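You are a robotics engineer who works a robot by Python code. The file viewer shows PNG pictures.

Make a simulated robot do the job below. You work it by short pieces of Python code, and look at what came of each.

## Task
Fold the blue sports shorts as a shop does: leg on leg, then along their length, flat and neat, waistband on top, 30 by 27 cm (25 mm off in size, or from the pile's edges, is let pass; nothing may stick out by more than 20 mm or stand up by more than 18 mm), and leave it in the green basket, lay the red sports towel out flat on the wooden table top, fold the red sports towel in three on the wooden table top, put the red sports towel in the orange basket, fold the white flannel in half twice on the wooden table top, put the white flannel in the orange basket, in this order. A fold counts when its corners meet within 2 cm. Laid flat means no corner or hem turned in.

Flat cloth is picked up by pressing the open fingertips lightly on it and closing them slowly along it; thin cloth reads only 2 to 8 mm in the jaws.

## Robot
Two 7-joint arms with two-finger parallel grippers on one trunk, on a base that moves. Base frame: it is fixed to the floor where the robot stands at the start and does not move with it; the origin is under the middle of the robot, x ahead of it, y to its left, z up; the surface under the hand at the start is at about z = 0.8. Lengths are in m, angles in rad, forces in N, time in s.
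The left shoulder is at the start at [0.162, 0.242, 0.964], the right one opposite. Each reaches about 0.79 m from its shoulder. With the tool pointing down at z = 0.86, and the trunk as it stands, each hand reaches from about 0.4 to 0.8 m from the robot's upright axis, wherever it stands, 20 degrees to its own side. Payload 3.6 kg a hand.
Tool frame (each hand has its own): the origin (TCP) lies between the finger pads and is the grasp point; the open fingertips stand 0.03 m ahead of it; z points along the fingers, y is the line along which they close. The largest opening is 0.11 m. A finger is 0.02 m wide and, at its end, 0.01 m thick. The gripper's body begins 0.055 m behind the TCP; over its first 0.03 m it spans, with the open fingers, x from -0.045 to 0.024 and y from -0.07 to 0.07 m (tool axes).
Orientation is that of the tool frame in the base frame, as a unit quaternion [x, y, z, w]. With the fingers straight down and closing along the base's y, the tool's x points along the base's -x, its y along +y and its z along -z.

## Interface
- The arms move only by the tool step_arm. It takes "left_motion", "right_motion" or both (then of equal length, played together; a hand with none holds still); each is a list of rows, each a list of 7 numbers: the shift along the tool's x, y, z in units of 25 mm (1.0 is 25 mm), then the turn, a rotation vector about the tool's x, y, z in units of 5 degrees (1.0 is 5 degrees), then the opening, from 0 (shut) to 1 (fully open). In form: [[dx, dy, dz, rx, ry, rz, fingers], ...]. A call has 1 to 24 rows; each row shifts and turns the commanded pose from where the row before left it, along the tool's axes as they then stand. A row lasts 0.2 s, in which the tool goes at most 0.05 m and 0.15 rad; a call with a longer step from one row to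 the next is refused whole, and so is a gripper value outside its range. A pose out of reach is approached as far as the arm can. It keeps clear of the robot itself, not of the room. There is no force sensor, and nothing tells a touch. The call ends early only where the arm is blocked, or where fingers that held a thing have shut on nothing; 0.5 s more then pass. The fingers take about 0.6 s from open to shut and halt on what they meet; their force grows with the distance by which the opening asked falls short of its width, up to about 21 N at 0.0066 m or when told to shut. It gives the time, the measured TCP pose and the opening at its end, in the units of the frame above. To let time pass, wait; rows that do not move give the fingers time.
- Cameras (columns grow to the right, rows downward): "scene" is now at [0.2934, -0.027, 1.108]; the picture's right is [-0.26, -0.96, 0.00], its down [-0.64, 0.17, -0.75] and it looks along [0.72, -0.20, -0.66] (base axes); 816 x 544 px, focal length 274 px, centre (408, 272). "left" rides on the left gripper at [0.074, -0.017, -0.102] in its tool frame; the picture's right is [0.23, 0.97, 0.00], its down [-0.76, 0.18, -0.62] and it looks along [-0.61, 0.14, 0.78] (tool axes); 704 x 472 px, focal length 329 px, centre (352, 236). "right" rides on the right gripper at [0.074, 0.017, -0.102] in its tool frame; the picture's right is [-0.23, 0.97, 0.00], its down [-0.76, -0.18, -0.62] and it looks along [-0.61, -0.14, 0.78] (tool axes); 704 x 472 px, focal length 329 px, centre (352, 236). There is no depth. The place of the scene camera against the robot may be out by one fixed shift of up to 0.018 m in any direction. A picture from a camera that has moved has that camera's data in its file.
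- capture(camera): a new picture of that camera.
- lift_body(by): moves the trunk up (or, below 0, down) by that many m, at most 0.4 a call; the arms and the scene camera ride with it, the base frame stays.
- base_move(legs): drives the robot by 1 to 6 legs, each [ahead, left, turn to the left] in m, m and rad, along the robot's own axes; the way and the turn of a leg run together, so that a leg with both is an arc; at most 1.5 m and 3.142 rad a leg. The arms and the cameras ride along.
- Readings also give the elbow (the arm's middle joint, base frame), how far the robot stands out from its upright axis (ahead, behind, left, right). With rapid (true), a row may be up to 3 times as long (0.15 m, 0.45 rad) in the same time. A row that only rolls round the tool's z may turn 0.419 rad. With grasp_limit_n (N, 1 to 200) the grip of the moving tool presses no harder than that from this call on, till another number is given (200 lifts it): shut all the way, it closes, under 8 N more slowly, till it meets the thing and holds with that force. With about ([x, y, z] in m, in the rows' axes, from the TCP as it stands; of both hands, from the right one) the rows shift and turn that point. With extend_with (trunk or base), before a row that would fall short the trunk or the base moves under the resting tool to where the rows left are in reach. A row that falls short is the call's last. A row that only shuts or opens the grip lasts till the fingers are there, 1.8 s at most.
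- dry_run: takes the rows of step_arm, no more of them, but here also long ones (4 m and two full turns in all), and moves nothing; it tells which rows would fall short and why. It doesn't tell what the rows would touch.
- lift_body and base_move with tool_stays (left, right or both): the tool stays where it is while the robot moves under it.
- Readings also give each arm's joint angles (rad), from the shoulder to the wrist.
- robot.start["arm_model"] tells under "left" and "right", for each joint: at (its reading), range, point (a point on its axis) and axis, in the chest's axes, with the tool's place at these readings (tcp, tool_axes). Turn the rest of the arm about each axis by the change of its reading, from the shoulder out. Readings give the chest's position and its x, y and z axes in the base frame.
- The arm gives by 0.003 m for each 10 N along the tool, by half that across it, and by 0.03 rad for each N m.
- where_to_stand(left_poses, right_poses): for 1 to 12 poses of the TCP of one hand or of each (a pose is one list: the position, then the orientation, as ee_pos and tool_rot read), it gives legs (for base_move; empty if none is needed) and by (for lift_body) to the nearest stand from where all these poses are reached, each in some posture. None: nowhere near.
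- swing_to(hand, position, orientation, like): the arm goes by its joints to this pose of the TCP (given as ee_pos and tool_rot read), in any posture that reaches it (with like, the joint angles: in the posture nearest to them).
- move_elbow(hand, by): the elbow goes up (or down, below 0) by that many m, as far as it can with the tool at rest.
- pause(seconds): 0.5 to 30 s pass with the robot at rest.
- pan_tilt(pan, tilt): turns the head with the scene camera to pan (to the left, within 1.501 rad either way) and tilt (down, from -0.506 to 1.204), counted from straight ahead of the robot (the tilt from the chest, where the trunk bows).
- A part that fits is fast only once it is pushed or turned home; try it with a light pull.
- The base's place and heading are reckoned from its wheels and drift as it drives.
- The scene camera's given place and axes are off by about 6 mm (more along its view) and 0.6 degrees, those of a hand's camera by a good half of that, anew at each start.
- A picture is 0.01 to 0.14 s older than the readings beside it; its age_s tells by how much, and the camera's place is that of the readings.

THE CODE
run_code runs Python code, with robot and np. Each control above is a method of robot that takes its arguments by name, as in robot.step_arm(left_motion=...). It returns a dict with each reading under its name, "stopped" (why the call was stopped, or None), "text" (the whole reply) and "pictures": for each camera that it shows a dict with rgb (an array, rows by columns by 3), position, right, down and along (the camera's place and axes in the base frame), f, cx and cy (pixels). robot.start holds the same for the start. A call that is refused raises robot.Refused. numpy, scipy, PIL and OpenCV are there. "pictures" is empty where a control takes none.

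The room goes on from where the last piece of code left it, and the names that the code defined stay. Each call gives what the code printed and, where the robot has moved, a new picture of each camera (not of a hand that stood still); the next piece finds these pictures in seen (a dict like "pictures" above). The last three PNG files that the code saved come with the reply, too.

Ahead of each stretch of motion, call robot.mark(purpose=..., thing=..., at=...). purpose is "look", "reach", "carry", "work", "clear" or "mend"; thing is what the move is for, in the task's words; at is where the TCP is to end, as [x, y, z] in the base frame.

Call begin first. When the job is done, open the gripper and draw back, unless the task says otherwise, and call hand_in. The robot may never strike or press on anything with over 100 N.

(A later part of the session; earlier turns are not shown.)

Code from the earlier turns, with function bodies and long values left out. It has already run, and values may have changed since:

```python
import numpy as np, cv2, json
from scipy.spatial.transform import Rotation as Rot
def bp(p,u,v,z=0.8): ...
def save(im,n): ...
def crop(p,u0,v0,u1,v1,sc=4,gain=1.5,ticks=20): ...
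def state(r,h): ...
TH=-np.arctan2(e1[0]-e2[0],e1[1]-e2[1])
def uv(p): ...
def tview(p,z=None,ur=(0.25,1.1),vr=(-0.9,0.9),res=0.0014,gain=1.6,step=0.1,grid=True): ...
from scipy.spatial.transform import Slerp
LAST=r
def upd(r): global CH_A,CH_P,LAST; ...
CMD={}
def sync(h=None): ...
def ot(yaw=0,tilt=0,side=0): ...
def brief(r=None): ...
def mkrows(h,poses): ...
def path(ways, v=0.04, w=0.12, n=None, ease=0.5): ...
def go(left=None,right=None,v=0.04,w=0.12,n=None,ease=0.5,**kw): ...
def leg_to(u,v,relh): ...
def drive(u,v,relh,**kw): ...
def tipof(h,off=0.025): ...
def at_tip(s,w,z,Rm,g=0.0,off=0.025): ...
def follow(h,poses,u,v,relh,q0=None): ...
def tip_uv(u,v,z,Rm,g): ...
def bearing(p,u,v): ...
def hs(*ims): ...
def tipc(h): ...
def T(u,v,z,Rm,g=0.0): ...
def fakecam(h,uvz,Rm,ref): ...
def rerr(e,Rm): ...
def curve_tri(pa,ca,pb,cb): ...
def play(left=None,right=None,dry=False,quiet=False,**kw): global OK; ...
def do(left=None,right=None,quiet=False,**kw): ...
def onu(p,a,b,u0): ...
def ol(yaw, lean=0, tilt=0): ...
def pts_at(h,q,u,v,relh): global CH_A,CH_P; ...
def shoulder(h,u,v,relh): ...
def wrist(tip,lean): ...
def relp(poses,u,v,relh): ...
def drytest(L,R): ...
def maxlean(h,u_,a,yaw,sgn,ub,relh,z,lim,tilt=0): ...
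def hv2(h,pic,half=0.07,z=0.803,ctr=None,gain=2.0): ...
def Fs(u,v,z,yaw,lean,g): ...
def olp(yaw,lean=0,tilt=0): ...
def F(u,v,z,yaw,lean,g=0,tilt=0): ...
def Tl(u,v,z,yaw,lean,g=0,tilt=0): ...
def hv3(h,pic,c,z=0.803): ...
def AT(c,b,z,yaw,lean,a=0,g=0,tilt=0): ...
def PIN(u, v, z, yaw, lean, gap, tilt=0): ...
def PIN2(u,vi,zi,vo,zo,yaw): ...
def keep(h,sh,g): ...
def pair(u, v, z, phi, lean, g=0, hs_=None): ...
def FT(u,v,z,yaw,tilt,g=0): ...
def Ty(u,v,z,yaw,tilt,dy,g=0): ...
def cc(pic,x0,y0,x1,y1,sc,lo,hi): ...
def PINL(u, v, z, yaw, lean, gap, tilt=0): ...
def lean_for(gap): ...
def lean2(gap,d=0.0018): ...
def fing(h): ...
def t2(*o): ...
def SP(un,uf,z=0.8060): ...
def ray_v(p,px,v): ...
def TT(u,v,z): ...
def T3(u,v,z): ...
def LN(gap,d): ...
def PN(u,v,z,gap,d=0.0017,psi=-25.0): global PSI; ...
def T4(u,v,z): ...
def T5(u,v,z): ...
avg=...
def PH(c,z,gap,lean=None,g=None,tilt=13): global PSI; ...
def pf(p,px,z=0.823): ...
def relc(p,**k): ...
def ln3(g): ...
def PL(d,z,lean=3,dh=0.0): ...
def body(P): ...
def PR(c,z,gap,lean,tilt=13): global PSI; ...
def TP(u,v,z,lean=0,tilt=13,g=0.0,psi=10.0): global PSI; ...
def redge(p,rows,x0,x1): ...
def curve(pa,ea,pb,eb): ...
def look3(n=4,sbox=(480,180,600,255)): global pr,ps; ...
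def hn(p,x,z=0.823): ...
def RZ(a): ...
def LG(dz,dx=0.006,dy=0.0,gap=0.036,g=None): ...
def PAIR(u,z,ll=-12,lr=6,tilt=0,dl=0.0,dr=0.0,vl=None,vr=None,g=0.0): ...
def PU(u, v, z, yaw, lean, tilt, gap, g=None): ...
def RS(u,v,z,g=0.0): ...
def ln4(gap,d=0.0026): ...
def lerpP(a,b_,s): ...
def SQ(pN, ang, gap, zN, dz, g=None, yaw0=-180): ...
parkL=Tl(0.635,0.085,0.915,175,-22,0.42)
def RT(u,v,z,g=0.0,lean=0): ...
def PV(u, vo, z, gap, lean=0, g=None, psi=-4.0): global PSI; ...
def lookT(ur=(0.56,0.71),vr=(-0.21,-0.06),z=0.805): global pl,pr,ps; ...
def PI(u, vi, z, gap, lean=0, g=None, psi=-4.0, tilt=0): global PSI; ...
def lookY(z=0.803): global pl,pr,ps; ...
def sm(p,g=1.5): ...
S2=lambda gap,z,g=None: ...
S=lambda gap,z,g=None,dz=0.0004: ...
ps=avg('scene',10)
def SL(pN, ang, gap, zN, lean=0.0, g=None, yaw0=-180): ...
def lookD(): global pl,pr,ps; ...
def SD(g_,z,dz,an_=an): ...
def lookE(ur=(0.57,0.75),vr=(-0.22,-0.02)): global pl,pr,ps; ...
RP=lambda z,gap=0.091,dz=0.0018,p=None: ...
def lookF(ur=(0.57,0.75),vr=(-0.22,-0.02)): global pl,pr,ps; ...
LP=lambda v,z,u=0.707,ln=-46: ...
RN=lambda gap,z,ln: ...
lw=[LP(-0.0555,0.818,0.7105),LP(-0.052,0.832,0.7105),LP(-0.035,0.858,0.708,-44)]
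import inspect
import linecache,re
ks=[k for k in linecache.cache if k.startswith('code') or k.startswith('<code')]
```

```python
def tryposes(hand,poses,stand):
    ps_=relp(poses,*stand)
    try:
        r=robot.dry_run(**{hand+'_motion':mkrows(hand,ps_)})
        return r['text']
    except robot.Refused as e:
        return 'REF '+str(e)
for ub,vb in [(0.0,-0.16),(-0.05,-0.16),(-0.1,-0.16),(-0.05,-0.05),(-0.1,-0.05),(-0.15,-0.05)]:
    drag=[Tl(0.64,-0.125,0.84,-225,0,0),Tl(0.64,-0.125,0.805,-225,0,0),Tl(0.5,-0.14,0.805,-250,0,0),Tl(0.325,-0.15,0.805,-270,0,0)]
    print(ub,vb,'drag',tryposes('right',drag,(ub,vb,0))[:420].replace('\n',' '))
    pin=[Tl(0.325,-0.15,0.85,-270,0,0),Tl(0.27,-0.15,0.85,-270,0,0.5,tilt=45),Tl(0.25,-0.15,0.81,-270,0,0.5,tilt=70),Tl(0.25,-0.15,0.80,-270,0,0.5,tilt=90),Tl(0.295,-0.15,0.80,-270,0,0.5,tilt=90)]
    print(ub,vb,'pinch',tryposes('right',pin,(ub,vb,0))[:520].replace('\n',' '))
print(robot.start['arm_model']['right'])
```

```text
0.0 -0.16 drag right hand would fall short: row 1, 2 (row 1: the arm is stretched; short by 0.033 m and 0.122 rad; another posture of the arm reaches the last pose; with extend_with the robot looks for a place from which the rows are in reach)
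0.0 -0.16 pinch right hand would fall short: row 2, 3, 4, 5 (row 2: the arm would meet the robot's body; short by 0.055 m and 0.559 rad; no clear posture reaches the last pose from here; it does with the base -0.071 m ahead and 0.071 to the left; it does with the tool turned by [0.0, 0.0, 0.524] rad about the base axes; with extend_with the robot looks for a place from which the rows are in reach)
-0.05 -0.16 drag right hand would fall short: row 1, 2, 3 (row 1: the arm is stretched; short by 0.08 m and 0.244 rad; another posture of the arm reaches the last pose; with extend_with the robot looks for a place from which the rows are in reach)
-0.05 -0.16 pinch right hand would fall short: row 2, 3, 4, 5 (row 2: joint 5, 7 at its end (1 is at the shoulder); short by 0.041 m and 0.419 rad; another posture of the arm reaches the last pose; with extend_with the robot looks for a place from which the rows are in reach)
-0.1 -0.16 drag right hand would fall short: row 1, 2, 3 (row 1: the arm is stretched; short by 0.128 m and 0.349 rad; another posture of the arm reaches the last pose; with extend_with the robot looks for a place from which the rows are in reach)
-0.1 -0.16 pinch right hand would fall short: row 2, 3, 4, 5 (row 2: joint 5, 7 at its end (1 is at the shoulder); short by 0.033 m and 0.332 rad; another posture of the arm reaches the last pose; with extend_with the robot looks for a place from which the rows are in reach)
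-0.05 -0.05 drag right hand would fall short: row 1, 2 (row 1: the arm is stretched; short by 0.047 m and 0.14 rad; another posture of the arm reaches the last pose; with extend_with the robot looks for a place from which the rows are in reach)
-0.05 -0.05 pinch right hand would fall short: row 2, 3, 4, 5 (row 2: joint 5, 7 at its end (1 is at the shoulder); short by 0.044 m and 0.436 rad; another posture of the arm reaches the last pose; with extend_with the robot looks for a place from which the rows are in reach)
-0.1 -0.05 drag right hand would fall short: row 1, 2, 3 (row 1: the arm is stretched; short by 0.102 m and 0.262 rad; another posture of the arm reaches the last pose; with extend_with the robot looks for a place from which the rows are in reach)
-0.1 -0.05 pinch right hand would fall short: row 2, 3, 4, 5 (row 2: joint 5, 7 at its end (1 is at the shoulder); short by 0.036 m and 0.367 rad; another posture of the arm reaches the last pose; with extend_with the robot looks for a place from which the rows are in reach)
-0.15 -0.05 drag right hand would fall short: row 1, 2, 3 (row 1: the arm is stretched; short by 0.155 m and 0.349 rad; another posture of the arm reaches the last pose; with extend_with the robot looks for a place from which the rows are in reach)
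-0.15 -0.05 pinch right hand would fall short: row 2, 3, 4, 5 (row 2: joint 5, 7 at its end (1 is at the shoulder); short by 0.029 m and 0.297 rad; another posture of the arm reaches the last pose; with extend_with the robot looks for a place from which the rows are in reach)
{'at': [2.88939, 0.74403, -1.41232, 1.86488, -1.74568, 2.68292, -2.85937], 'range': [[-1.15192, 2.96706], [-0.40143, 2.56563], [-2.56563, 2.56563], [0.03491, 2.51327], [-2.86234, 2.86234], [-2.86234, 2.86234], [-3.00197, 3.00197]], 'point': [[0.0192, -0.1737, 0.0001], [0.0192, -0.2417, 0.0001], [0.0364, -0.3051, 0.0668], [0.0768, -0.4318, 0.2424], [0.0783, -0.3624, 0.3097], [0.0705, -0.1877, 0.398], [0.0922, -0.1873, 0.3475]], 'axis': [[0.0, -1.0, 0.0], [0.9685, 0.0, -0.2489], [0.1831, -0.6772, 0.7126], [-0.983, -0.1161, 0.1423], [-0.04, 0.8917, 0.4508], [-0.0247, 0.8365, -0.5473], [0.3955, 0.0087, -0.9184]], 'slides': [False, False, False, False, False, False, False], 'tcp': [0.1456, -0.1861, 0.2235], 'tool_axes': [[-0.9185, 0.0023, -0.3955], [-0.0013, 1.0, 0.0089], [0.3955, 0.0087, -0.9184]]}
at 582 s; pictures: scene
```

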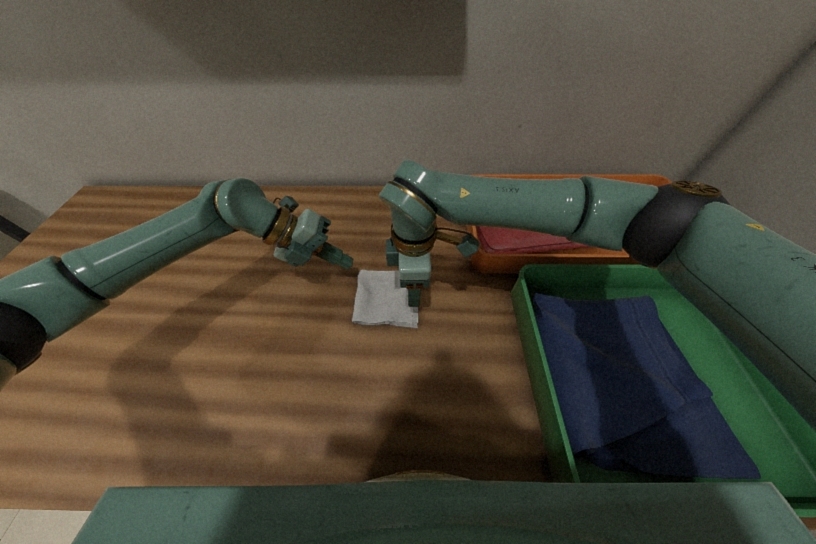

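```python
from scipy.optimize import least_squares
AM=robot.start['arm_model']
def fkc(h,q):
    m=AM[h];Rm=np.eye(3);t=np.zeros(3);pts=[]
    for i in range(7):
        p=np.array(m['point'][i]);a=np.array(m['axis'][i]);a=a/np.linalg.norm(a)
        pts.append(Rm@p+t)
        Ri=Rot.from_rotvec(a*(q[i]-m['at'][i])).as_matrix()
        t=Rm@(p-Ri@p)+t;Rm=Rm@Ri
    return Rm@np.array(m['tcp'])+t,Rm@np.array(m['tool_axes']).T,np.array(pts)
CH_P=np.array(LAST['chest position']);CH_R=np.array(LAST['chest axes']).T
p,Rm,pts=fkc('right',LAST['right_joint angles'])
print(CH_P+CH_R@p,LAST['right_ee_pos'],Rot.from_matrix((CH_R@Rm)@state(LAST,'right')[1].T).magnitude())
print([uv(CH_P+CH_R@x).round(3).tolist() for x in pts])
def ikq(h,P,q0,wq=0.02,elb=None):
    rng=np.array(AM[h]['range'])
    pt=CH_R.T@(P[0]-CH_P);Rt=CH_R.T@P[1]
    def f(q):
        p,Rm,pts=fkc(h,q)
        return np.r_[(p-pt)*10,Rot.from_matrix(Rm@Rt.T).as_rotvec()*2,wq*(q-q0)]
    s=least_squares(f,np.clip(q0,rng[:,0]+0.06,rng[:,1]-0.06),bounds=(rng[:,0]+0.05,rng[:,1]-0.05))
    e=f(s.x);return s.x,np.linalg.norm(e[:3])/10,np.linalg.norm(e[3:6])/2
def interp(P0,ps_,step=0.03,ang=0.15):
    out=[]
    for P1 in ps_:
        n=int(np.ceil(max(np.linalg.norm(P1[0]-P0[0])/step,Rot.from_matrix(P0[1].T@P1[1]).magnitude()/ang,1)))
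        sl=Slerp([0,1],Rot.from_matrix([P0[1],P1[1]]))
        out+=[(P0[0]+(P1[0]-P0[0])*s,sl(s).as_matrix(),P1[2]) for s in np.arange(1,n+1)/n];P0=P1
    return out
def HP(u,v,z,az,pitch,g=0.0,roll=0):
    # tip centre; fingers point toward azimuth az (deg from +u, + left), pitch below the horizontal; camera on the right side; closing axis in the vertical plane
    Rm=RZ(az)@ol(-270,0,90-pitch)@Rot.from_euler('z',roll,degrees=True).as_matrix()
    return T(u,v,z,Rm,g)
def track(h,poses,q0,P0=None):
    q=np.array(q0);P0=P0 or (*CMD[h],0);res=[]
    for P in poses:
        for Pi in interp(P0,[P]): q,ep,er=ikq(h,Pi,q)
        P0=P;res.append((q.round(2).tolist(),round(ep*1000,1),round(np.degrees(er),1),uv(CH_P+CH_R@fkc(h,q)[2][3]).round(2).tolist()))
    return res,q
for stand in [(0.0,-0.16,0),(-0.1,-0.16,0),(0.0,-0.05,0),(-0.1,0.0,0)]:
  for az in (0,25,45):
    poses=[HP(0.325,-0.15,0.85,az,90),HP(0.27,-0.16,0.85,az,45),HP(0.27,-0.16,0.81,az,20),HP(0.29,-0.15,0.80,az,0)]
    res,q=track('right',relp(poses,*stand),LAST['right_joint angles'])
    print(stand,az);[print('   ',r) for r in res[1:]]
```

```text
[ 0.56649832 -0.36919142  0.87673776] [0.5669, -0.369, 0.8763] 0.002582328678565633
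[[0.283, -0.333, 1.169], [0.283, -0.401, 1.169], [0.371, -0.421, 1.143], [0.581, -0.438, 1.081], [0.624, -0.352, 1.071], [0.657, -0.159, 1.067], [0.657, -0.159, 1.012]]
(0.0, -0.16, 0) 0
    ([1.68, -0.23, -1.93, 2.15, -2.81, 2.31, 2.95], np.float64(43.1), np.float64(25.9), [0.58, -0.3, 1.14])
    ([1.7, -0.35, -2.1, 2.02, -2.81, 2.25, 2.95], np.float64(71.3), np.float64(44.9), [0.57, -0.27, 1.14])
    ([1.74, -0.35, -2.17, 1.96, -2.81, 2.16, 2.95], np.float64(91.2), np.float64(58.8), [0.57, -0.27, 1.15])
(0.0, -0.16, 0) 25
    ([1.75, -0.0, -1.99, 2.4, -2.81, 1.84, 2.95], np.float64(37.8), np.float64(22.4), [0.6, -0.37, 1.16])
    ([1.8, -0.35, -2.15, 2.19, -2.81, 1.97, 2.95], np.float64(71.5), np.float64(45.9), [0.57, -0.27, 1.17])
    ([1.83, -0.35, -2.19, 2.11, -2.81, 1.86, 2.95], np.float64(90.7), np.float64(61.3), [0.57, -0.27, 1.18])
(0.0, -0.16, 0) 45
    ([1.86, 0.12, -2.14, 2.46, -2.81, 1.36, 2.95], np.float64(33.6), np.float64(19.7), [0.59, -0.41, 1.19])
    ([-0.6, 0.25, -0.53, 2.29, -2.81, 0.42, 0.78], np.float64(0.1), np.float64(0.1), [0.09, -0.46, 0.93])
    ([-0.28, 0.47, -0.83, 1.95, -2.56, -0.34, 1.14], np.float64(0.0), np.float64(0.0), [0.18, -0.52, 0.9])
(-0.1, -0.16, 0) 0
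    ([1.71, -0.0, -1.96, 2.08, -2.81, 2.0, 2.95], np.float64(29.1), np.float64(19.3), [0.59, -0.37, 1.15])
    ([1.74, -0.35, -2.21, 1.81, -2.81, 2.11, 2.95], np.float64(54.7), np.float64(38.9), [0.57, -0.27, 1.15])
    ([1.75, -0.35, -2.27, 1.73, -2.81, 2.01, 2.95], np.float64(70.3), np.float64(52.7), [0.57, -0.27, 1.16])
(-0.1, -0.16, 0) 25
    ([1.81, 0.2, -2.08, 2.27, -2.81, 1.49, 2.95], np.float64(24.0), np.float64(16.0), [0.59, -0.44, 1.18])
    ([1.81, 0.08, -2.17, 2.13, -2.81, 1.42, 2.95], np.float64(58.2), np.float64(41.0), [0.6, -0.4, 1.18])
    ([1.83, -0.35, -2.31, 1.86, -2.81, 1.73, 2.95], np.float64(77.5), np.float64(57.4), [0.57, -0.27, 1.18])
(-0.1, -0.16, 0) 45
    ([1.54, 0.59, -1.9, 2.3, -2.81, 1.11, 2.44], np.float64(19.2), np.float64(12.7), [0.55, -0.55, 1.11])
    ([-0.42, -0.19, -0.23, 2.17, -2.66, 0.94, 0.2], np.float64(0.0), np.float64(0.0), [0.14, -0.34, 0.9])
    ([-0.33, -0.2, -0.14, 1.83, -1.8, 0.85, -0.53], np.float64(0.0), np.float64(0.0), [0.16, -0.34, 0.89])
(0.0, -0.05, 0) 0
    ([1.68, 0.24, -1.95, 2.46, -2.81, 2.15, 2.95], np.float64(55.9), np.float64(29.3), [0.59, -0.45, 1.14])
    ([1.72, -0.35, -2.23, 2.14, -2.81, 2.43, 2.95], np.float64(85.9), np.float64(50.2), [0.57, -0.27, 1.15])
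    ([1.75, -0.35, -2.3, 2.05, -2.81, 2.36, 2.95], np.float64(97.3), np.float64(62.4), [0.57, -0.27, 1.15])
(0.0, -0.05, 0) 25
    ([1.78, 0.32, -2.18, 2.46, -2.81, 1.58, 2.95], np.float64(68.4), np.float64(26.7), [0.59, -0.48, 1.17])
    ([-0.86, 0.22, -0.3, 2.35, -2.81, 0.13, 1.02], np.float64(0.0), np.float64(0.0), [0.04, -0.46, 0.99])
    ([-0.63, 0.37, -0.46, 2.01, -2.69, -0.52, 1.32], np.float64(0.0), np.float64(0.0), [0.09, -0.5, 0.94])
(0.0, -0.05, 0) 45
    ([-0.46, 0.65, -0.33, 2.46, -2.81, 0.85, 1.09], np.float64(53.7), np.float64(9.9), [0.16, -0.58, 0.95])
    ([-0.67, 0.69, -0.36, 2.34, -2.49, 0.15, 0.97], np.float64(0.0), np.float64(0.0), [0.12, -0.59, 0.98])
    ([-0.33, 0.8, -0.74, 2.0, -2.48, -0.57, 1.41], np.float64(0.0), np.float64(0.0), [0.19, -0.61, 0.95])
(-0.1, 0.0, 0) 0
    ([1.83, 0.7, -2.13, 2.46, -2.81, 1.6, 2.95], np.float64(36.2), np.float64(21.3), [0.54, -0.58, 1.18])
    ([1.84, 0.61, -2.21, 2.35, -2.81, 1.51, 2.95], np.float64(72.9), np.float64(46.3), [0.55, -0.56, 1.18])
    ([1.74, -0.35, -2.52, 1.81, -2.81, 2.26, 2.95], np.float64(86.2), np.float64(60.6), [0.57, -0.28, 1.15])
(-0.1, 0.0, 0) 25
    ([-0.24, 0.64, -0.13, 2.46, -2.81, 1.18, 1.3], np.float64(23.5), np.float64(12.2), [0.21, -0.58, 0.93])
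    ([-0.55, -0.13, 0.09, 2.29, -2.38, 0.78, 0.26], np.float64(0.0), np.float64(0.0), [0.1, -0.36, 0.92])
    ([-0.45, -0.22, 0.17, 1.95, -1.57, 0.85, -0.62], np.float64(0.0), np.float64(0.0), [0.13, -0.34, 0.9])
(-0.1, 0.0, 0) 45
    ([0.22, 1.13, -0.69, 2.46, -2.81, 0.94, 1.69], np.float64(7.3), np.float64(1.3), [0.31, -0.68, 1.02])
    ([-0.27, 0.95, -0.46, 2.2, -2.69, 0.1, 1.59], np.float64(0.0), np.float64(0.0), [0.23, -0.65, 0.98])
    ([-0.11, 0.84, -0.66, 1.86, -2.65, -0.53, 1.81], np.float64(0.0), np.float64(0.0), [0.25, -0.62, 0.95])
at 582 s; pictures: none, as the robot has not moved
```

```python
def fkb(q):
    p,Rm,pts=fkc('right',q);return CH_P+CH_R@p,CH_R@Rm,np.array([CH_P+CH_R@x for x in pts])
def best_ik(P,q0,zmin=0.93):
    rng=np.array(AM['right']['range'])
    pt=CH_R.T@(P[0]-CH_P);Rt=CH_R.T@P[1]
    lo=rng[:,0]+0.03;hi=rng[:,1]-0.03;lo[5]=0.2
    def f(q):
        p,Rm,pts=fkc('right',q)
        m=np.minimum(q-lo,hi-q)
        return np.r_[(p-pt)*100,Rot.from_matrix(Rm@Rt.T).as_rotvec()*20,np.clip(0.45-m,0,None),0.03*(q-q0)]
    s=least_squares(f,np.clip(q0,lo+0.01,hi-0.01),bounds=(lo,hi));e=f(s.x)
    return s.x,np.linalg.norm(e[:3])/100,np.linalg.norm(e[3:6])/20,np.minimum(s.x-lo,hi-s.x).min()
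qn=np.array(LAST['right_joint angles'])
import itertools
out=[]
for ub,vb,hdg in itertools.product((0.0,-0.08,-0.16),(-0.16,0.0,0.15,0.3),(0,-25,-45)):
    line=[]
    for az,pitch in ((0,45),(25,45),(45,45),(25,30),(45,30)):
        P=relp([HP(0.295,-0.15,0.80,az,pitch)],ub,vb,hdg)[0]
        q,ep,er,m=best_ik(P,np.array([0.6,0.6,-1.0,1.9,-2.3,1.2,1.5]))
        line.append('%.2f'%m if ep<0.002 and er<0.01 else ' -- ')
    print(ub,vb,hdg,line)
```

```text
0.0 -0.16 0 [' -- ', ' -- ', ' -- ', ' -- ', ' -- ']
0.0 -0.16 -25 [' -- ', ' -- ', ' -- ', ' -- ', ' -- ']
0.0 -0.16 -45 [' -- ', ' -- ', ' -- ', ' -- ', ' -- ']
0.0 0.0 0 [' -- ', ' -- ', ' -- ', '0.05', '0.09']
0.0 0.0 -25 [' -- ', ' -- ', ' -- ', ' -- ', '0.28']
0.0 0.0 -45 [' -- ', ' -- ', '0.27', ' -- ', '0.50']
0.0 0.15 0 [' -- ', '0.03', '0.16', '0.18', '0.32']
0.0 0.15 -25 [' -- ', '0.13', '0.35', '0.29', '0.47']
0.0 0.15 -45 [' -- ', '0.29', '0.65', '0.45', '0.74']
0.0 0.3 0 ['0.20', '0.41', '0.49', '0.51', '0.58']
0.0 0.3 -25 ['0.12', '0.45', '0.74', '0.64', '0.90']
0.0 0.3 -45 ['0.20', '0.77', '0.93', '0.78', '0.92']
-0.08 -0.16 0 [' -- ', ' -- ', ' -- ', ' -- ', ' -- ']
-0.08 -0.16 -25 [' -- ', ' -- ', ' -- ', ' -- ', ' -- ']
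-0.08 -0.16 -45 [' -- ', ' -- ', '0.12', ' -- ', '0.06']
-0.08 0.0 0 [' -- ', ' -- ', ' -- ', '0.00', '0.22']
-0.08 0.0 -25 [' -- ', ' -- ', '0.16', ' -- ', '0.37']
-0.08 0.0 -45 [' -- ', ' -- ', '0.45', ' -- ', '0.60']
-0.08 0.15 0 [' -- ', '0.16', '0.30', '0.26', '0.43']
-0.08 0.15 -25 [' -- ', '0.17', '0.58', '0.40', '0.66']
-0.08 0.15 -45 [' -- ', '0.44', '0.71', '0.49', '0.72']
-0.08 0.3 0 ['0.20', '0.51', '0.72', '0.63', '0.79']
-0.08 0.3 -25 ['0.08', '0.65', '0.97', '0.62', '1.09']
-0.08 0.3 -45 ['0.28', '0.74', '0.73', '0.79', '0.68']
-0.16 -0.16 0 [' -- ', ' -- ', ' -- ', ' -- ', ' -- ']
-0.16 -0.16 -25 [' -- ', ' -- ', '0.09', ' -- ', '0.00']
-0.16 -0.16 -45 [' -- ', ' -- ', '0.04', ' -- ', '0.15']
-0.16 0.0 0 [' -- ', ' -- ', '0.13', ' -- ', '0.39']
-0.16 0.0 -25 [' -- ', ' -- ', '0.44', ' -- ', '0.49']
-0.16 0.0 -45 [' -- ', '0.19', '0.37', '0.04', '0.44']
-0.16 0.15 0 [' -- ', '0.19', '0.45', '0.41', '0.61']
-0.16 0.15 -25 [' -- ', '0.32', '0.73', '0.43', '0.75']
-0.16 0.15 -45 [' -- ', '0.45', '0.47', '0.51', '0.46']
-0.16 0.3 0 ['0.13', '0.69', '0.92', '0.77', '1.06']
-0.16 0.3 -25 ['0.16', '0.76', '0.96', '0.65', '0.96']
-0.16 0.3 -45 ['0.45', '0.57', ' -- ', '0.55', ' -- ']
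at 582 s; pictures: none, as the robot has not moved
```

```python
def seq(ve,az,pp=25,pd=60):
    return [HP(0.64,-0.127,0.808,45,pd),HP(0.48,(-0.127+ve)/2,0.808,(45+az)/2,pd),HP(0.318,ve+0.008,0.808,az,pd),HP(0.25,ve-0.025,0.82,az,pp+15),HP(0.27,ve-0.02,0.785,az,pp),HP(0.295,ve,0.80,az,pp),HP(0.34,ve+0.03,0.92,az+10,55),HP(0.38,ve+0.04,1.04,45,70)]
res=[]
for ub,vb,hdg in itertools.product((0.0,0.06,0.12),(0.2,0.3,0.4),(0,-20,-40)):
    for az in (25,):
        q=np.array([0.9,0.6,-1.2,1.2,-2.3,1.2,1.5]);ms=[];qs=[]
        for P in relp(seq(-0.21,az),ub,vb,hdg):
            q,ep,er,m=best_ik(P,q);ms.append(m if ep<0.002 and er<0.01 else -1);qs.append(q)
        print(ub,vb,hdg,az,np.round(ms,2))
        res.append((min(ms),ub,vb,hdg,az,qs))
res.sort(key=lambda x:-x[0])
for r in res[:3]:
    print(r[:5]);print(np.round(r[5],2))
```

```text
0.0 0.2 0 25 [0.83 0.61 0.2  0.33 0.54 0.49 0.08 0.25]
0.0 0.2 -20 25 [-1.    0.77  0.36 -1.    0.38  0.29  0.28  0.52]
0.0 0.2 -40 25 [-1.    0.56  0.67  0.45  0.45  0.45  0.61  0.74]
0.0 0.3 0 25 [0.73 0.6  0.41 0.44 0.45 0.53 0.41 0.45]
0.0 0.3 -20 25 [-1.    0.89  0.59  0.3   0.58  0.48  0.56  0.69]
0.0 0.3 -40 25 [-1.    0.49  0.79  0.6   0.69  0.59  0.9   0.88]
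0.0 0.4 0 25 [-1.    0.82  0.45  0.45  0.45  0.54  0.45  0.45]
0.0 0.4 -20 25 [-1.    0.74  0.83  0.72  0.95  0.83  0.95  0.73]
0.0 0.4 -40 25 [-1.   -1.    1.01  0.98  0.55  0.74  0.99  0.71]
0.06 0.2 0 25 [ 0.82  0.42  0.11  0.34  0.45  0.49 -1.    0.08]
0.06 0.2 -20 25 [0.74 0.57 0.22 0.   0.45 0.38 0.11 0.31]
0.06 0.2 -40 25 [-1.    0.79  0.48  0.45  0.51  0.45  0.4   0.66]
0.06 0.3 0 25 [0.99 0.43 0.39 0.44 0.45 0.53 0.31 0.37]
0.06 0.3 -20 25 [0.47 0.79 0.46 0.43 0.69 0.56 0.42 0.45]
0.06 0.3 -40 25 [-1.    0.8   0.69  0.52  0.64  0.54  0.7   0.93]
0.06 0.4 0 25 [0.64 0.61 0.44 0.76 0.85 0.91 0.41 0.45]
0.06 0.4 -20 25 [-1.    0.96  0.62  0.75  0.96  0.92  0.81  0.88]
0.06 0.4 -40 25 [-1.    0.22  0.98  1.    0.75  0.93  1.05  0.87]
0.12 0.2 0 25 [ 0.75  0.26  0.07  0.39  0.45  0.51 -1.   -1.  ]
0.12 0.2 -20 25 [ 0.72  0.47  0.11  0.29  0.56  0.45 -1.    0.13]
0.12 0.2 -40 25 [0.3  0.74 0.32 0.38 0.63 0.55 0.23 0.44]
0.12 0.3 0 25 [0.85 0.44 0.26 0.45 0.45 0.52 0.17 0.26]
0.12 0.3 -20 25 [0.85 0.73 0.41 0.45 0.45 0.5  0.31 0.4 ]
0.12 0.3 -40 25 [-1.    0.87  0.62  0.52  0.68  0.55  0.54  0.71]
0.12 0.4 0 25 [1.04 0.48 0.44 0.45 0.47 0.55 0.3  0.43]
0.12 0.4 -20 25 [0.43 1.01 0.51 0.83 0.84 0.88 0.45 0.45]
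0.12 0.4 -40 25 [-1.    0.85  0.89  0.95  0.85  1.01  0.95  0.9 ]
(np.float64(0.4305743931143048), 0.12, 0.4, -20, 25)
[[ 1.3   0.5  -1.02  0.5  -1.94  1.46 -0.19]
 [ 0.86  1.15 -0.91  1.39 -1.76  1.21  0.27]
 [ 0.75  1.66 -1.25  1.69 -1.11  0.71  0.16]
 [ 0.88  1.71 -1.67  1.39 -0.21  1.04 -0.95]
 [ 0.71  1.45 -1.69  1.08  0.06  1.41 -1.36]
 [ 0.75  1.52 -1.66  1.26  0.08  1.25 -1.29]
 [-0.04  2.09 -0.59  1.78 -0.31  0.79 -0.46]
 [ 0.03  2.09 -0.1   1.73 -1.12  1.33  0.03]]
(np.float64(0.4170567894082313), 0.06, 0.3, -20, 25)
[[ 1.31  0.33 -1.06  0.54 -1.99  1.36  0.06]
 [ 0.91  0.98 -0.94  1.55 -2.04  1.21  0.63]
 [ 0.7   1.55 -1.11  1.98 -1.74  0.66  0.91]
 [-0.06  1.82 -0.86  1.83  0.39  0.63 -1.2 ]
 [-0.03  1.51 -0.84  1.58  0.23  0.89 -1.31]
 [-0.    1.53 -0.81  1.69  0.28  0.76 -1.27]
 [ 0.    1.86 -0.29  2.07 -1.13  0.65  0.51]
 [-0.24  2.09  0.34  1.92 -1.25  1.23  0.49]]
(np.float64(0.40653181132678506), 0.0, 0.3, 0, 25)
[[ 1.15  0.8  -0.94  0.79 -1.9   1.31  0.18]
 [ 0.78  1.44 -1.06  1.61 -1.58  0.8   0.71]
 [ 1.66  1.97 -2.12  1.98 -1.62  0.61  0.79]
 [ 1.11  2.   -2.09  1.8   0.28  0.71 -1.18]
 [ 0.76  1.65 -2.09  1.53  0.66  1.31 -1.79]
 [ 0.8   1.71 -2.01  1.65  0.69  1.14 -1.74]
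 [ 0.98  2.06 -1.37  2.08 -1.02  0.65  0.35]
 [ 0.58  2.09 -0.57  1.96 -1.25  1.25  0.43]]
at 582 s; pictures: none, as the robot has not moved
```

```python
print(uv(parkL[0]+0.03*parkL[1][:,2]).round(3),parkL[2])
robot.mark(purpose='clear',thing='white flannel',at=parkL[0].tolist())
ok=do(left=[parkL],v=0.04,w=0.14)
if ok:
    ST=(0.08,0.33,-15)
    robot.mark(purpose='reach',thing='white flannel',at=HP(0.64,-0.127,0.81,45,60)[0].tolist())
    drive(*ST)
    upd(robot.pan_tilt(pan=-0.85,tilt=0.9))
    ps=avg('scene',6); save(crop(ps,0,0,816,544,sc=2,gain=1.3,ticks=50),'s.png')
    print(LAST['text'])
```

```text
[0.635 0.085 0.915] 0.42
left uv [0.6349 0.0964 0.9425] err mm [-0.1  0.2 -0.3] rot err [-0.1 -0.4 -0.1] gap 0.0458 q [1.3, 1.18, -1.23, 2.05, -1.94, 1.56, 0.25] elbow [0.42 0.36 1.12]
right uv [ 0.6577 -0.1579  0.8759] err mm [ 0.7 -0.2  0.9] rot err [ 0.2 -0.   0.1] gap 0.0694 q [1.44, 0.21, -1.54, 1.61, -2.46, 1.88, 2.37] elbow [ 0.58 -0.44  1.08]
t 583.6 base uv [ 0.2041 -0.1597] rel heading -0.03 chest z 1.1719 stopped None
left uv [0.5666 0.4647 0.9424] err mm [0. 0. 0.] rot err [0. 0. 0.] gap 0.0458 q [1.3, 1.18, -1.23, 2.04, -1.94, 1.56, 0.25] elbow [0.43 0.78 1.12]
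right uv [0.5195 0.2141 0.876 ] err mm [0. 0. 0.] rot err [0. 0. 0.] gap 0.0694 q [1.44, 0.21, -1.54, 1.61, -2.46, 1.88, 2.37] elbow [ 0.37 -0.03  1.08]
t 587.7 base uv [0.0826 0.3327] rel heading -15.79 chest z 1.1716 stopped None
t: 589.3
left_ee_pos: [0.6892, 0.2477, 0.9425]
left_tool_rot: [0.921, -0.339, -0.048, 0.184]
left_finger_gap: 0.0458
left_joint angles: [1.302, 1.185, -1.225, 2.044, -1.937, 1.56, 0.251]
left_elbow: [0.6649, 0.588, 1.1179]
right_ee_pos: [0.561, 0.0273, 0.8759]
right_tool_rot: [-0.464, 0.886, 0.0, 0.001]
right_finger_gap: 0.0694
right_joint angles: [1.442, 0.208, -1.543, 1.614, -2.456, 1.878, 2.365]
right_elbow: [0.338, -0.1571, 1.0812]
trunk travel left (down, up): [-0.285, 0.478]
robot x, y, heading: [0.1891, 0.2857, -0.619]
stands out: [0.53, 0.29, 0.59, 0.33]
chest position: [0.2395, 0.2528, 1.1718]
chest axes: [[0.8049, -0.571, -0.1616], [0.5786, 0.8156, -0.0002], [0.1319, -0.0934, 0.9868]]
head pan, tilt: [-0.85, 0.902]
at 589 s; pictures: scene, right, left, s.png
```

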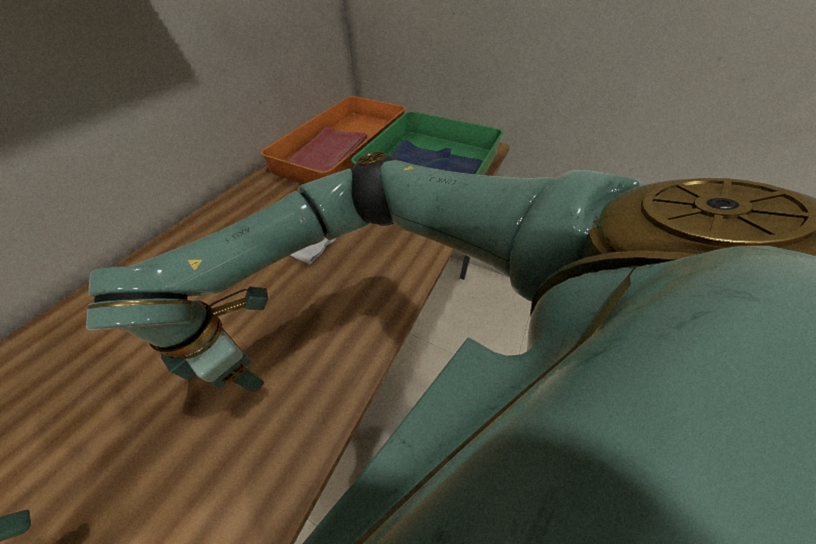

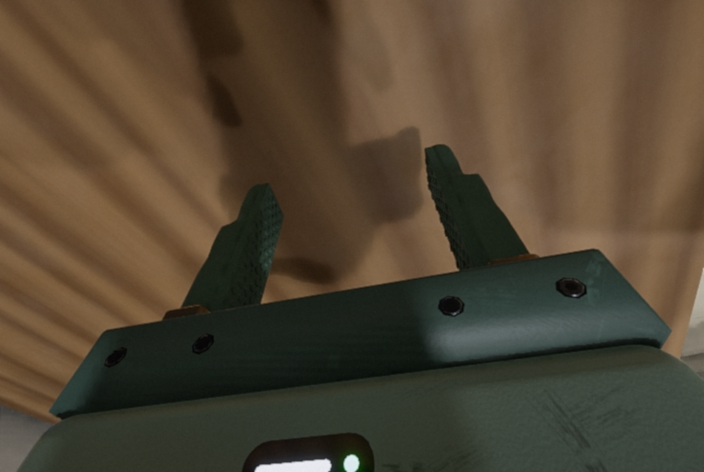

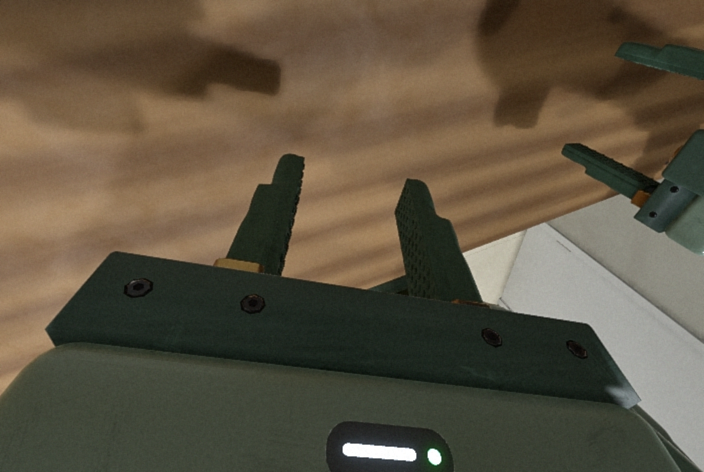

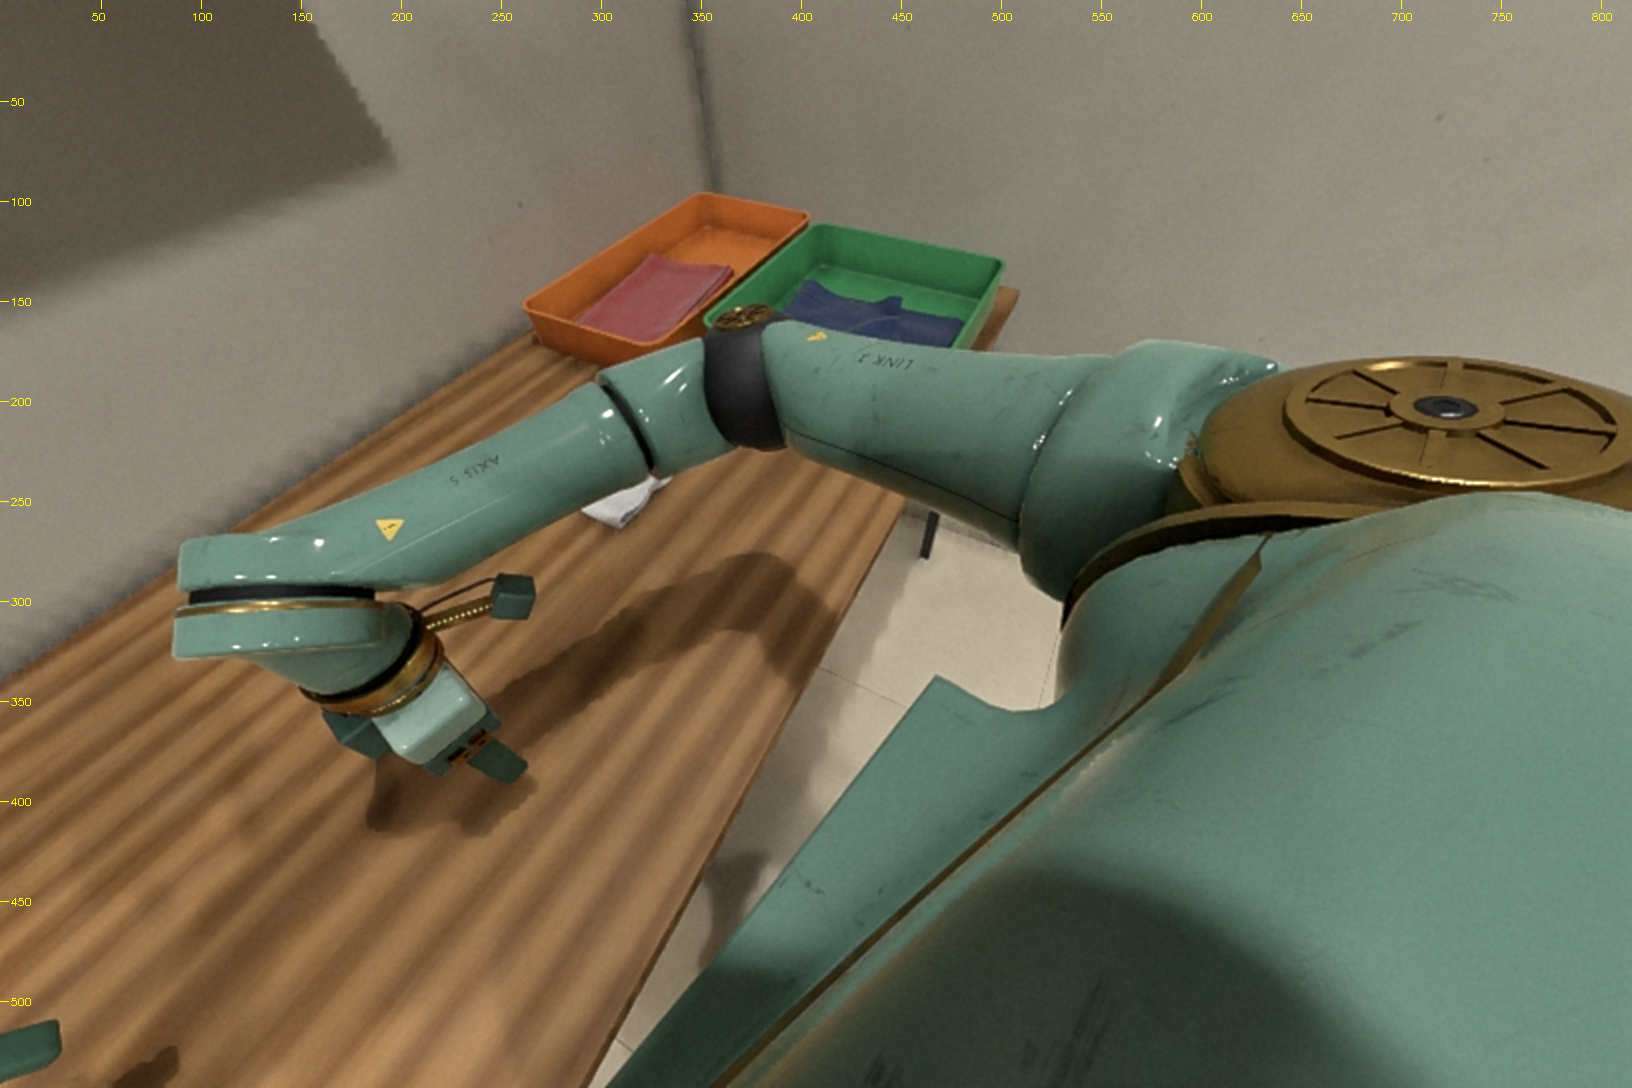

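```python
CH_P=np.array(LAST['chest position']);CH_R=np.array(LAST['chest axes']).T
def dr(poses,h='right'):
    try: return robot.dry_run(**{h+'_motion':mkrows(h,poses)})['text'][:600]
    except robot.Refused as e: return 'REF '+str(e)
for az in (25,15,35):
  for pp in (25,35):
    S=[HP(0.635,-0.13,0.85,45,60)]+seq(-0.21,az,pp)
    print(az,pp,dr(S))
print([uv(bp(ps,x,y,0.799)).round(3).tolist() for x,y in [(310,494),(350,432),(400,345),(440,275)]])
print([uv(bp(ps,x,y,0.803)).round(3).tolist() for x,y in [(290,255),(310,263),(335,239)]])
```

```text
25 25 every row is in reach
25 35 every row is in reach
15 25 every row is in reach
15 35 every row is in reach
35 25 every row is in reach
35 35 every row is in reach
[[0.332, 0.31, 0.799], [0.322, 0.219, 0.799], [0.314, 0.052, 0.799], [0.305, -0.14, 0.799]]
[[0.663, -0.042, 0.803], [0.601, -0.041, 0.803], [0.593, -0.134, 0.803]]
at 589 s; pictures: scene
```

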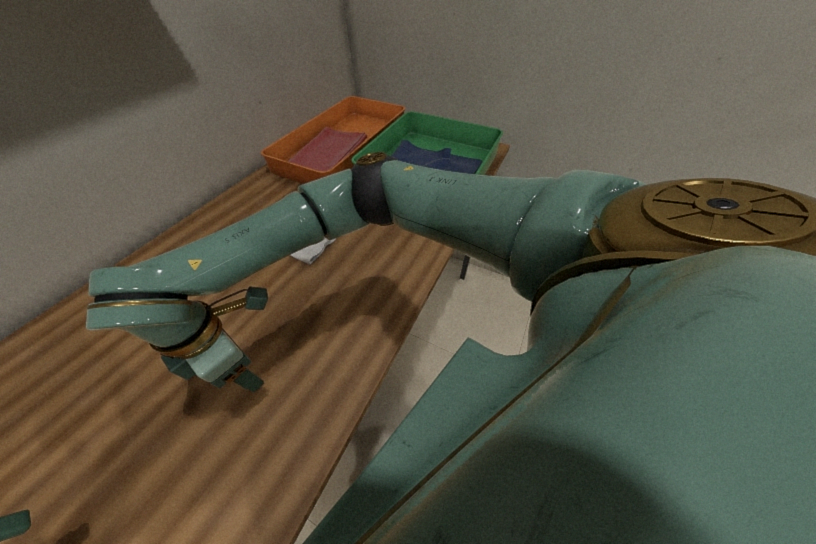

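```python
P1=HP(0.638,-0.128,0.830,45,60,0)
robot.mark(purpose='reach',thing='white flannel',at=P1[0].tolist())
do(right=[HP(0.60,-0.02,0.865,25,72,0.2),P1],v=0.045,w=0.13)
pr=avg('right',4); ps=avg('scene',6)
save(crop(pr,100,30,620,330,sc=3,gain=1.5),'r.png')
save(tview(pr,0.803,(0.57,0.75),(-0.22,-0.02),res=0.00025,step=0.01,gain=1.5),'t.png')
save(crop(ps,240,170,400,300,sc=7,gain=1.3,ticks=10),'s.png')
```

```text
left uv [0.5664 0.4641 0.9427] err mm [-0.2 -0.6  0.3] rot err [0. 0. 0.] gap 0.0458 q [1.3, 1.18, -1.23, 2.04, -1.94, 1.56, 0.25] elbow [0.43 0.78 1.12]
right uv [ 0.6277 -0.1384  0.8559] err mm [ 0.3  0.2 -0.1] rot err [ 0.2  0.2 -0.1] gap 0.0 q [1.35, 0.68, -1.32, 0.88, -1.71, 1.28, 0.19] elbow [ 0.28 -0.15  1.08]
t 592.1 base uv [0.0825 0.3325] rel heading -15.9 chest z 1.1719 stopped None
at 592 s; pictures: scene, right, r.png, t.png, s.png
```

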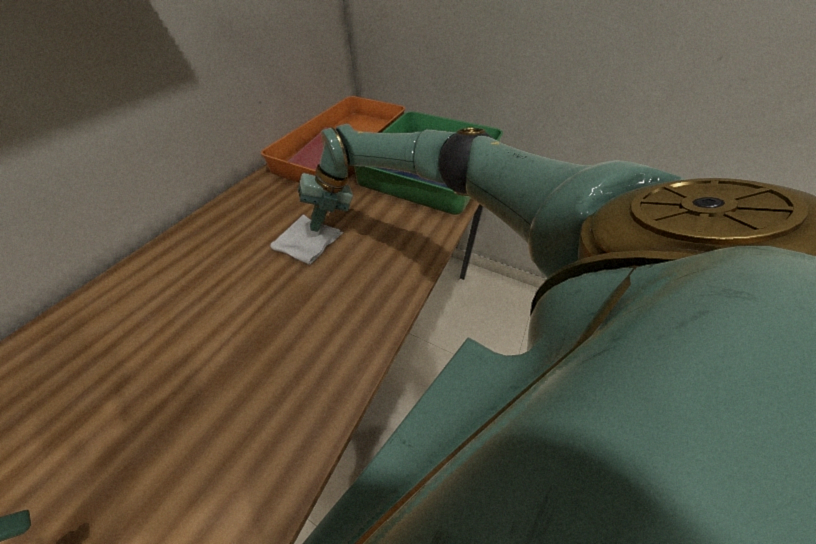

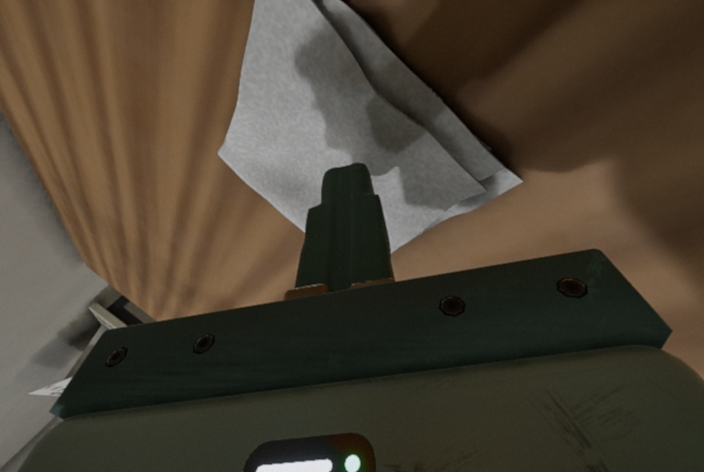

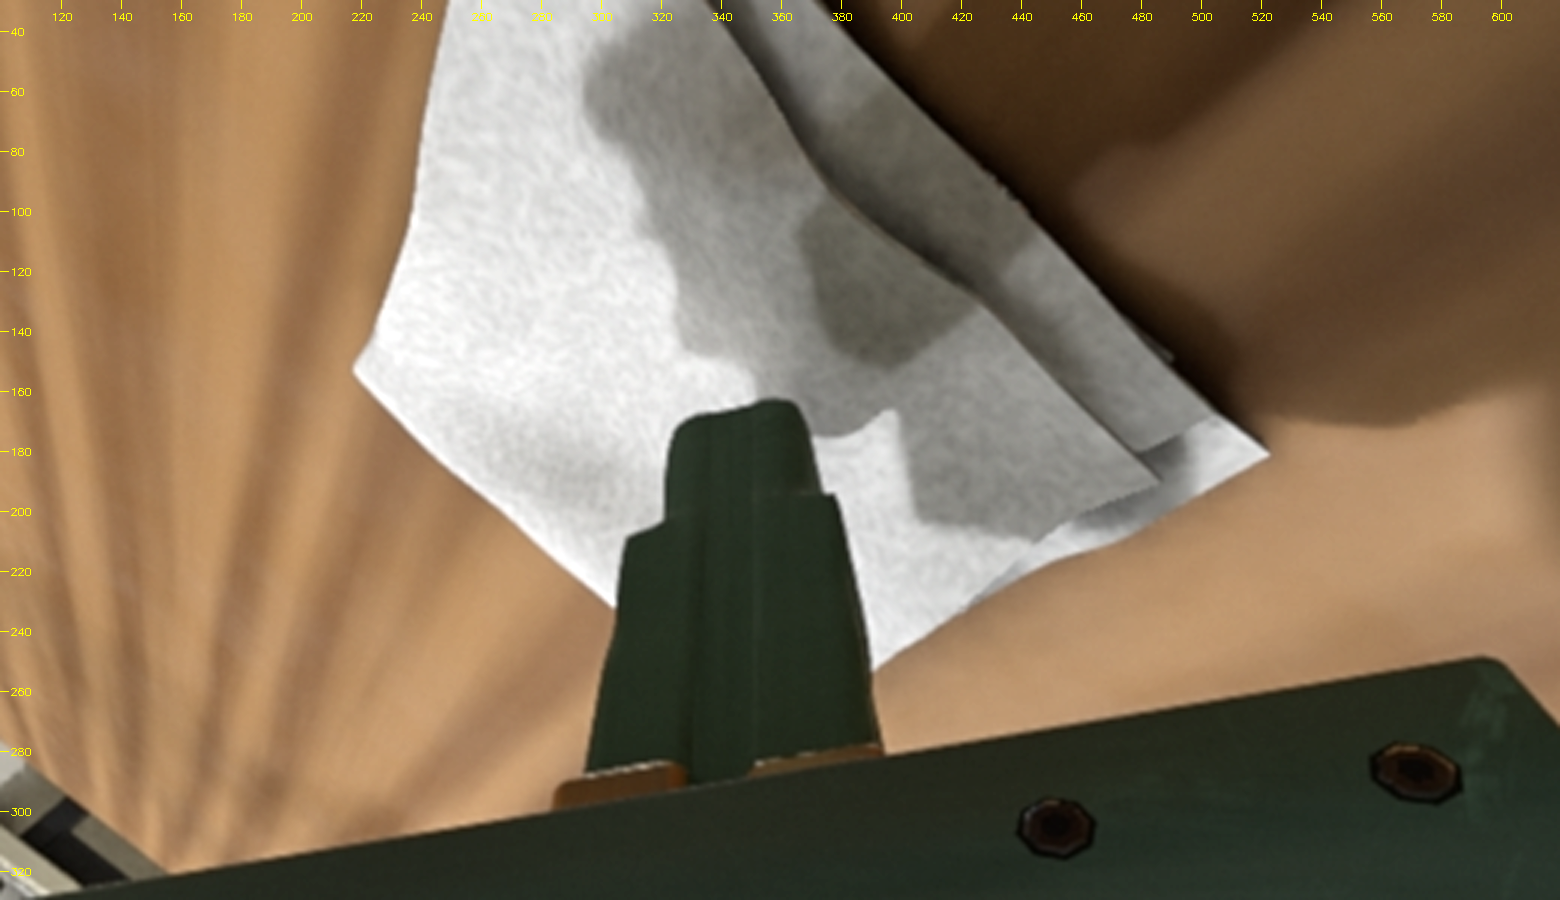

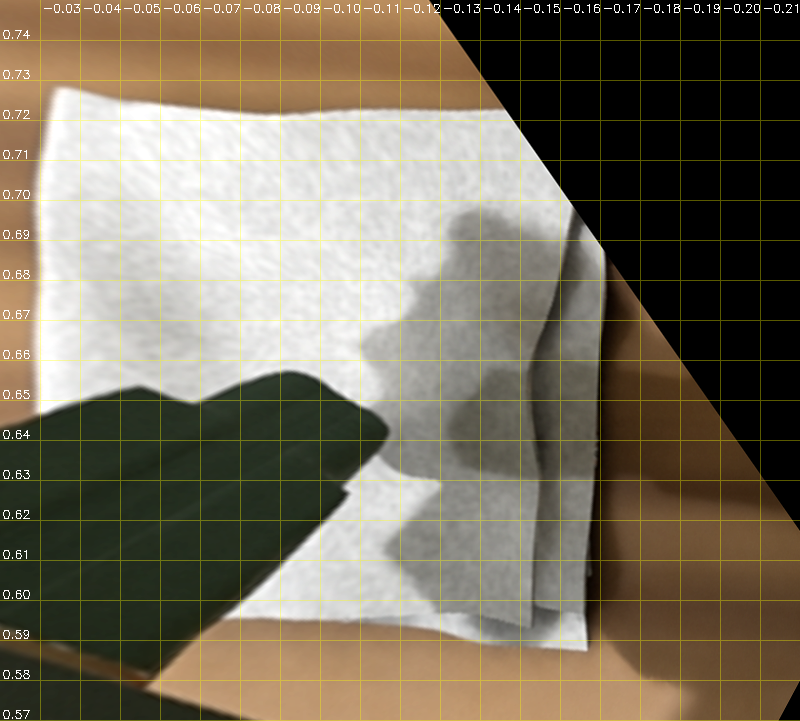

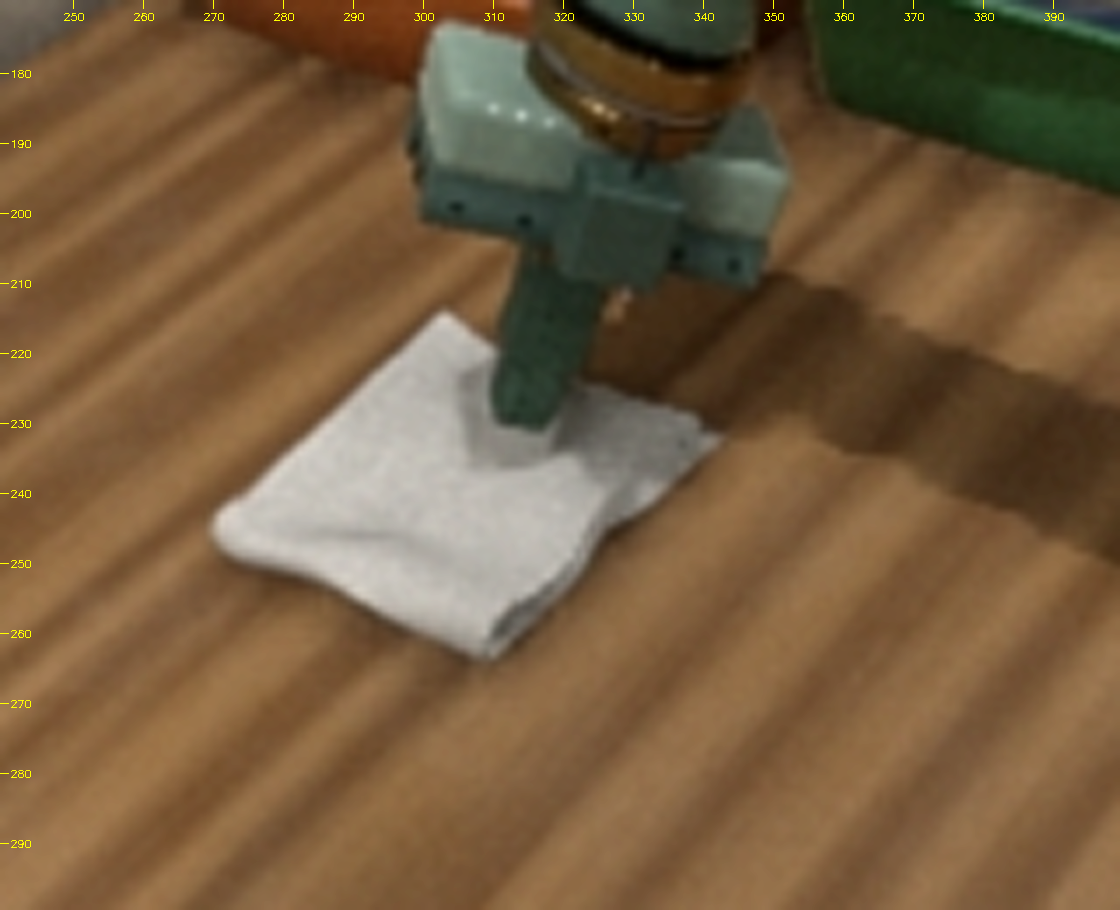

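```python
def ez(h='right'):
    p,Rm=state(LAST,h);tip=p+0.03*Rm[:,2];c=CMD[h][0]+0.03*CMD[h][1][:,2];return (uv(tip-c)*1000).round(1),uv(tip).round(4)
robot.mark(purpose='reach',thing='white flannel',at=HP(0.637,-0.118,0.809,45,60)[0].tolist())
for z in (0.812,0.8095,0.808,0.8065,0.805):
    go(right=[HP(0.637,-0.118,z,45,60,0)],v=0.012,quiet=True); e=ez();print(z,e)
    if e[0][2]>0.9: break
zP=z
pr0=avg('right',4)
save(crop(pr0,200,0,620,260,sc=3.5,gain=1.6),'r.png')
```

```text
0.812 (array([ 0.1,  0.4, -0.5]), array([ 0.6371, -0.1176,  0.8115]))
0.8095 (array([ 0.6, -0.3, -0.4]), array([ 0.6376, -0.1183,  0.8091]))
0.808 (array([ 0.1, -0.1,  0.8]), array([ 0.6371, -0.1181,  0.8088]))
0.8065 (array([ 0.3, -0.1,  2.1]), array([ 0.6373, -0.1181,  0.8086]))
at 595 s; pictures: scene, right, r.png
```

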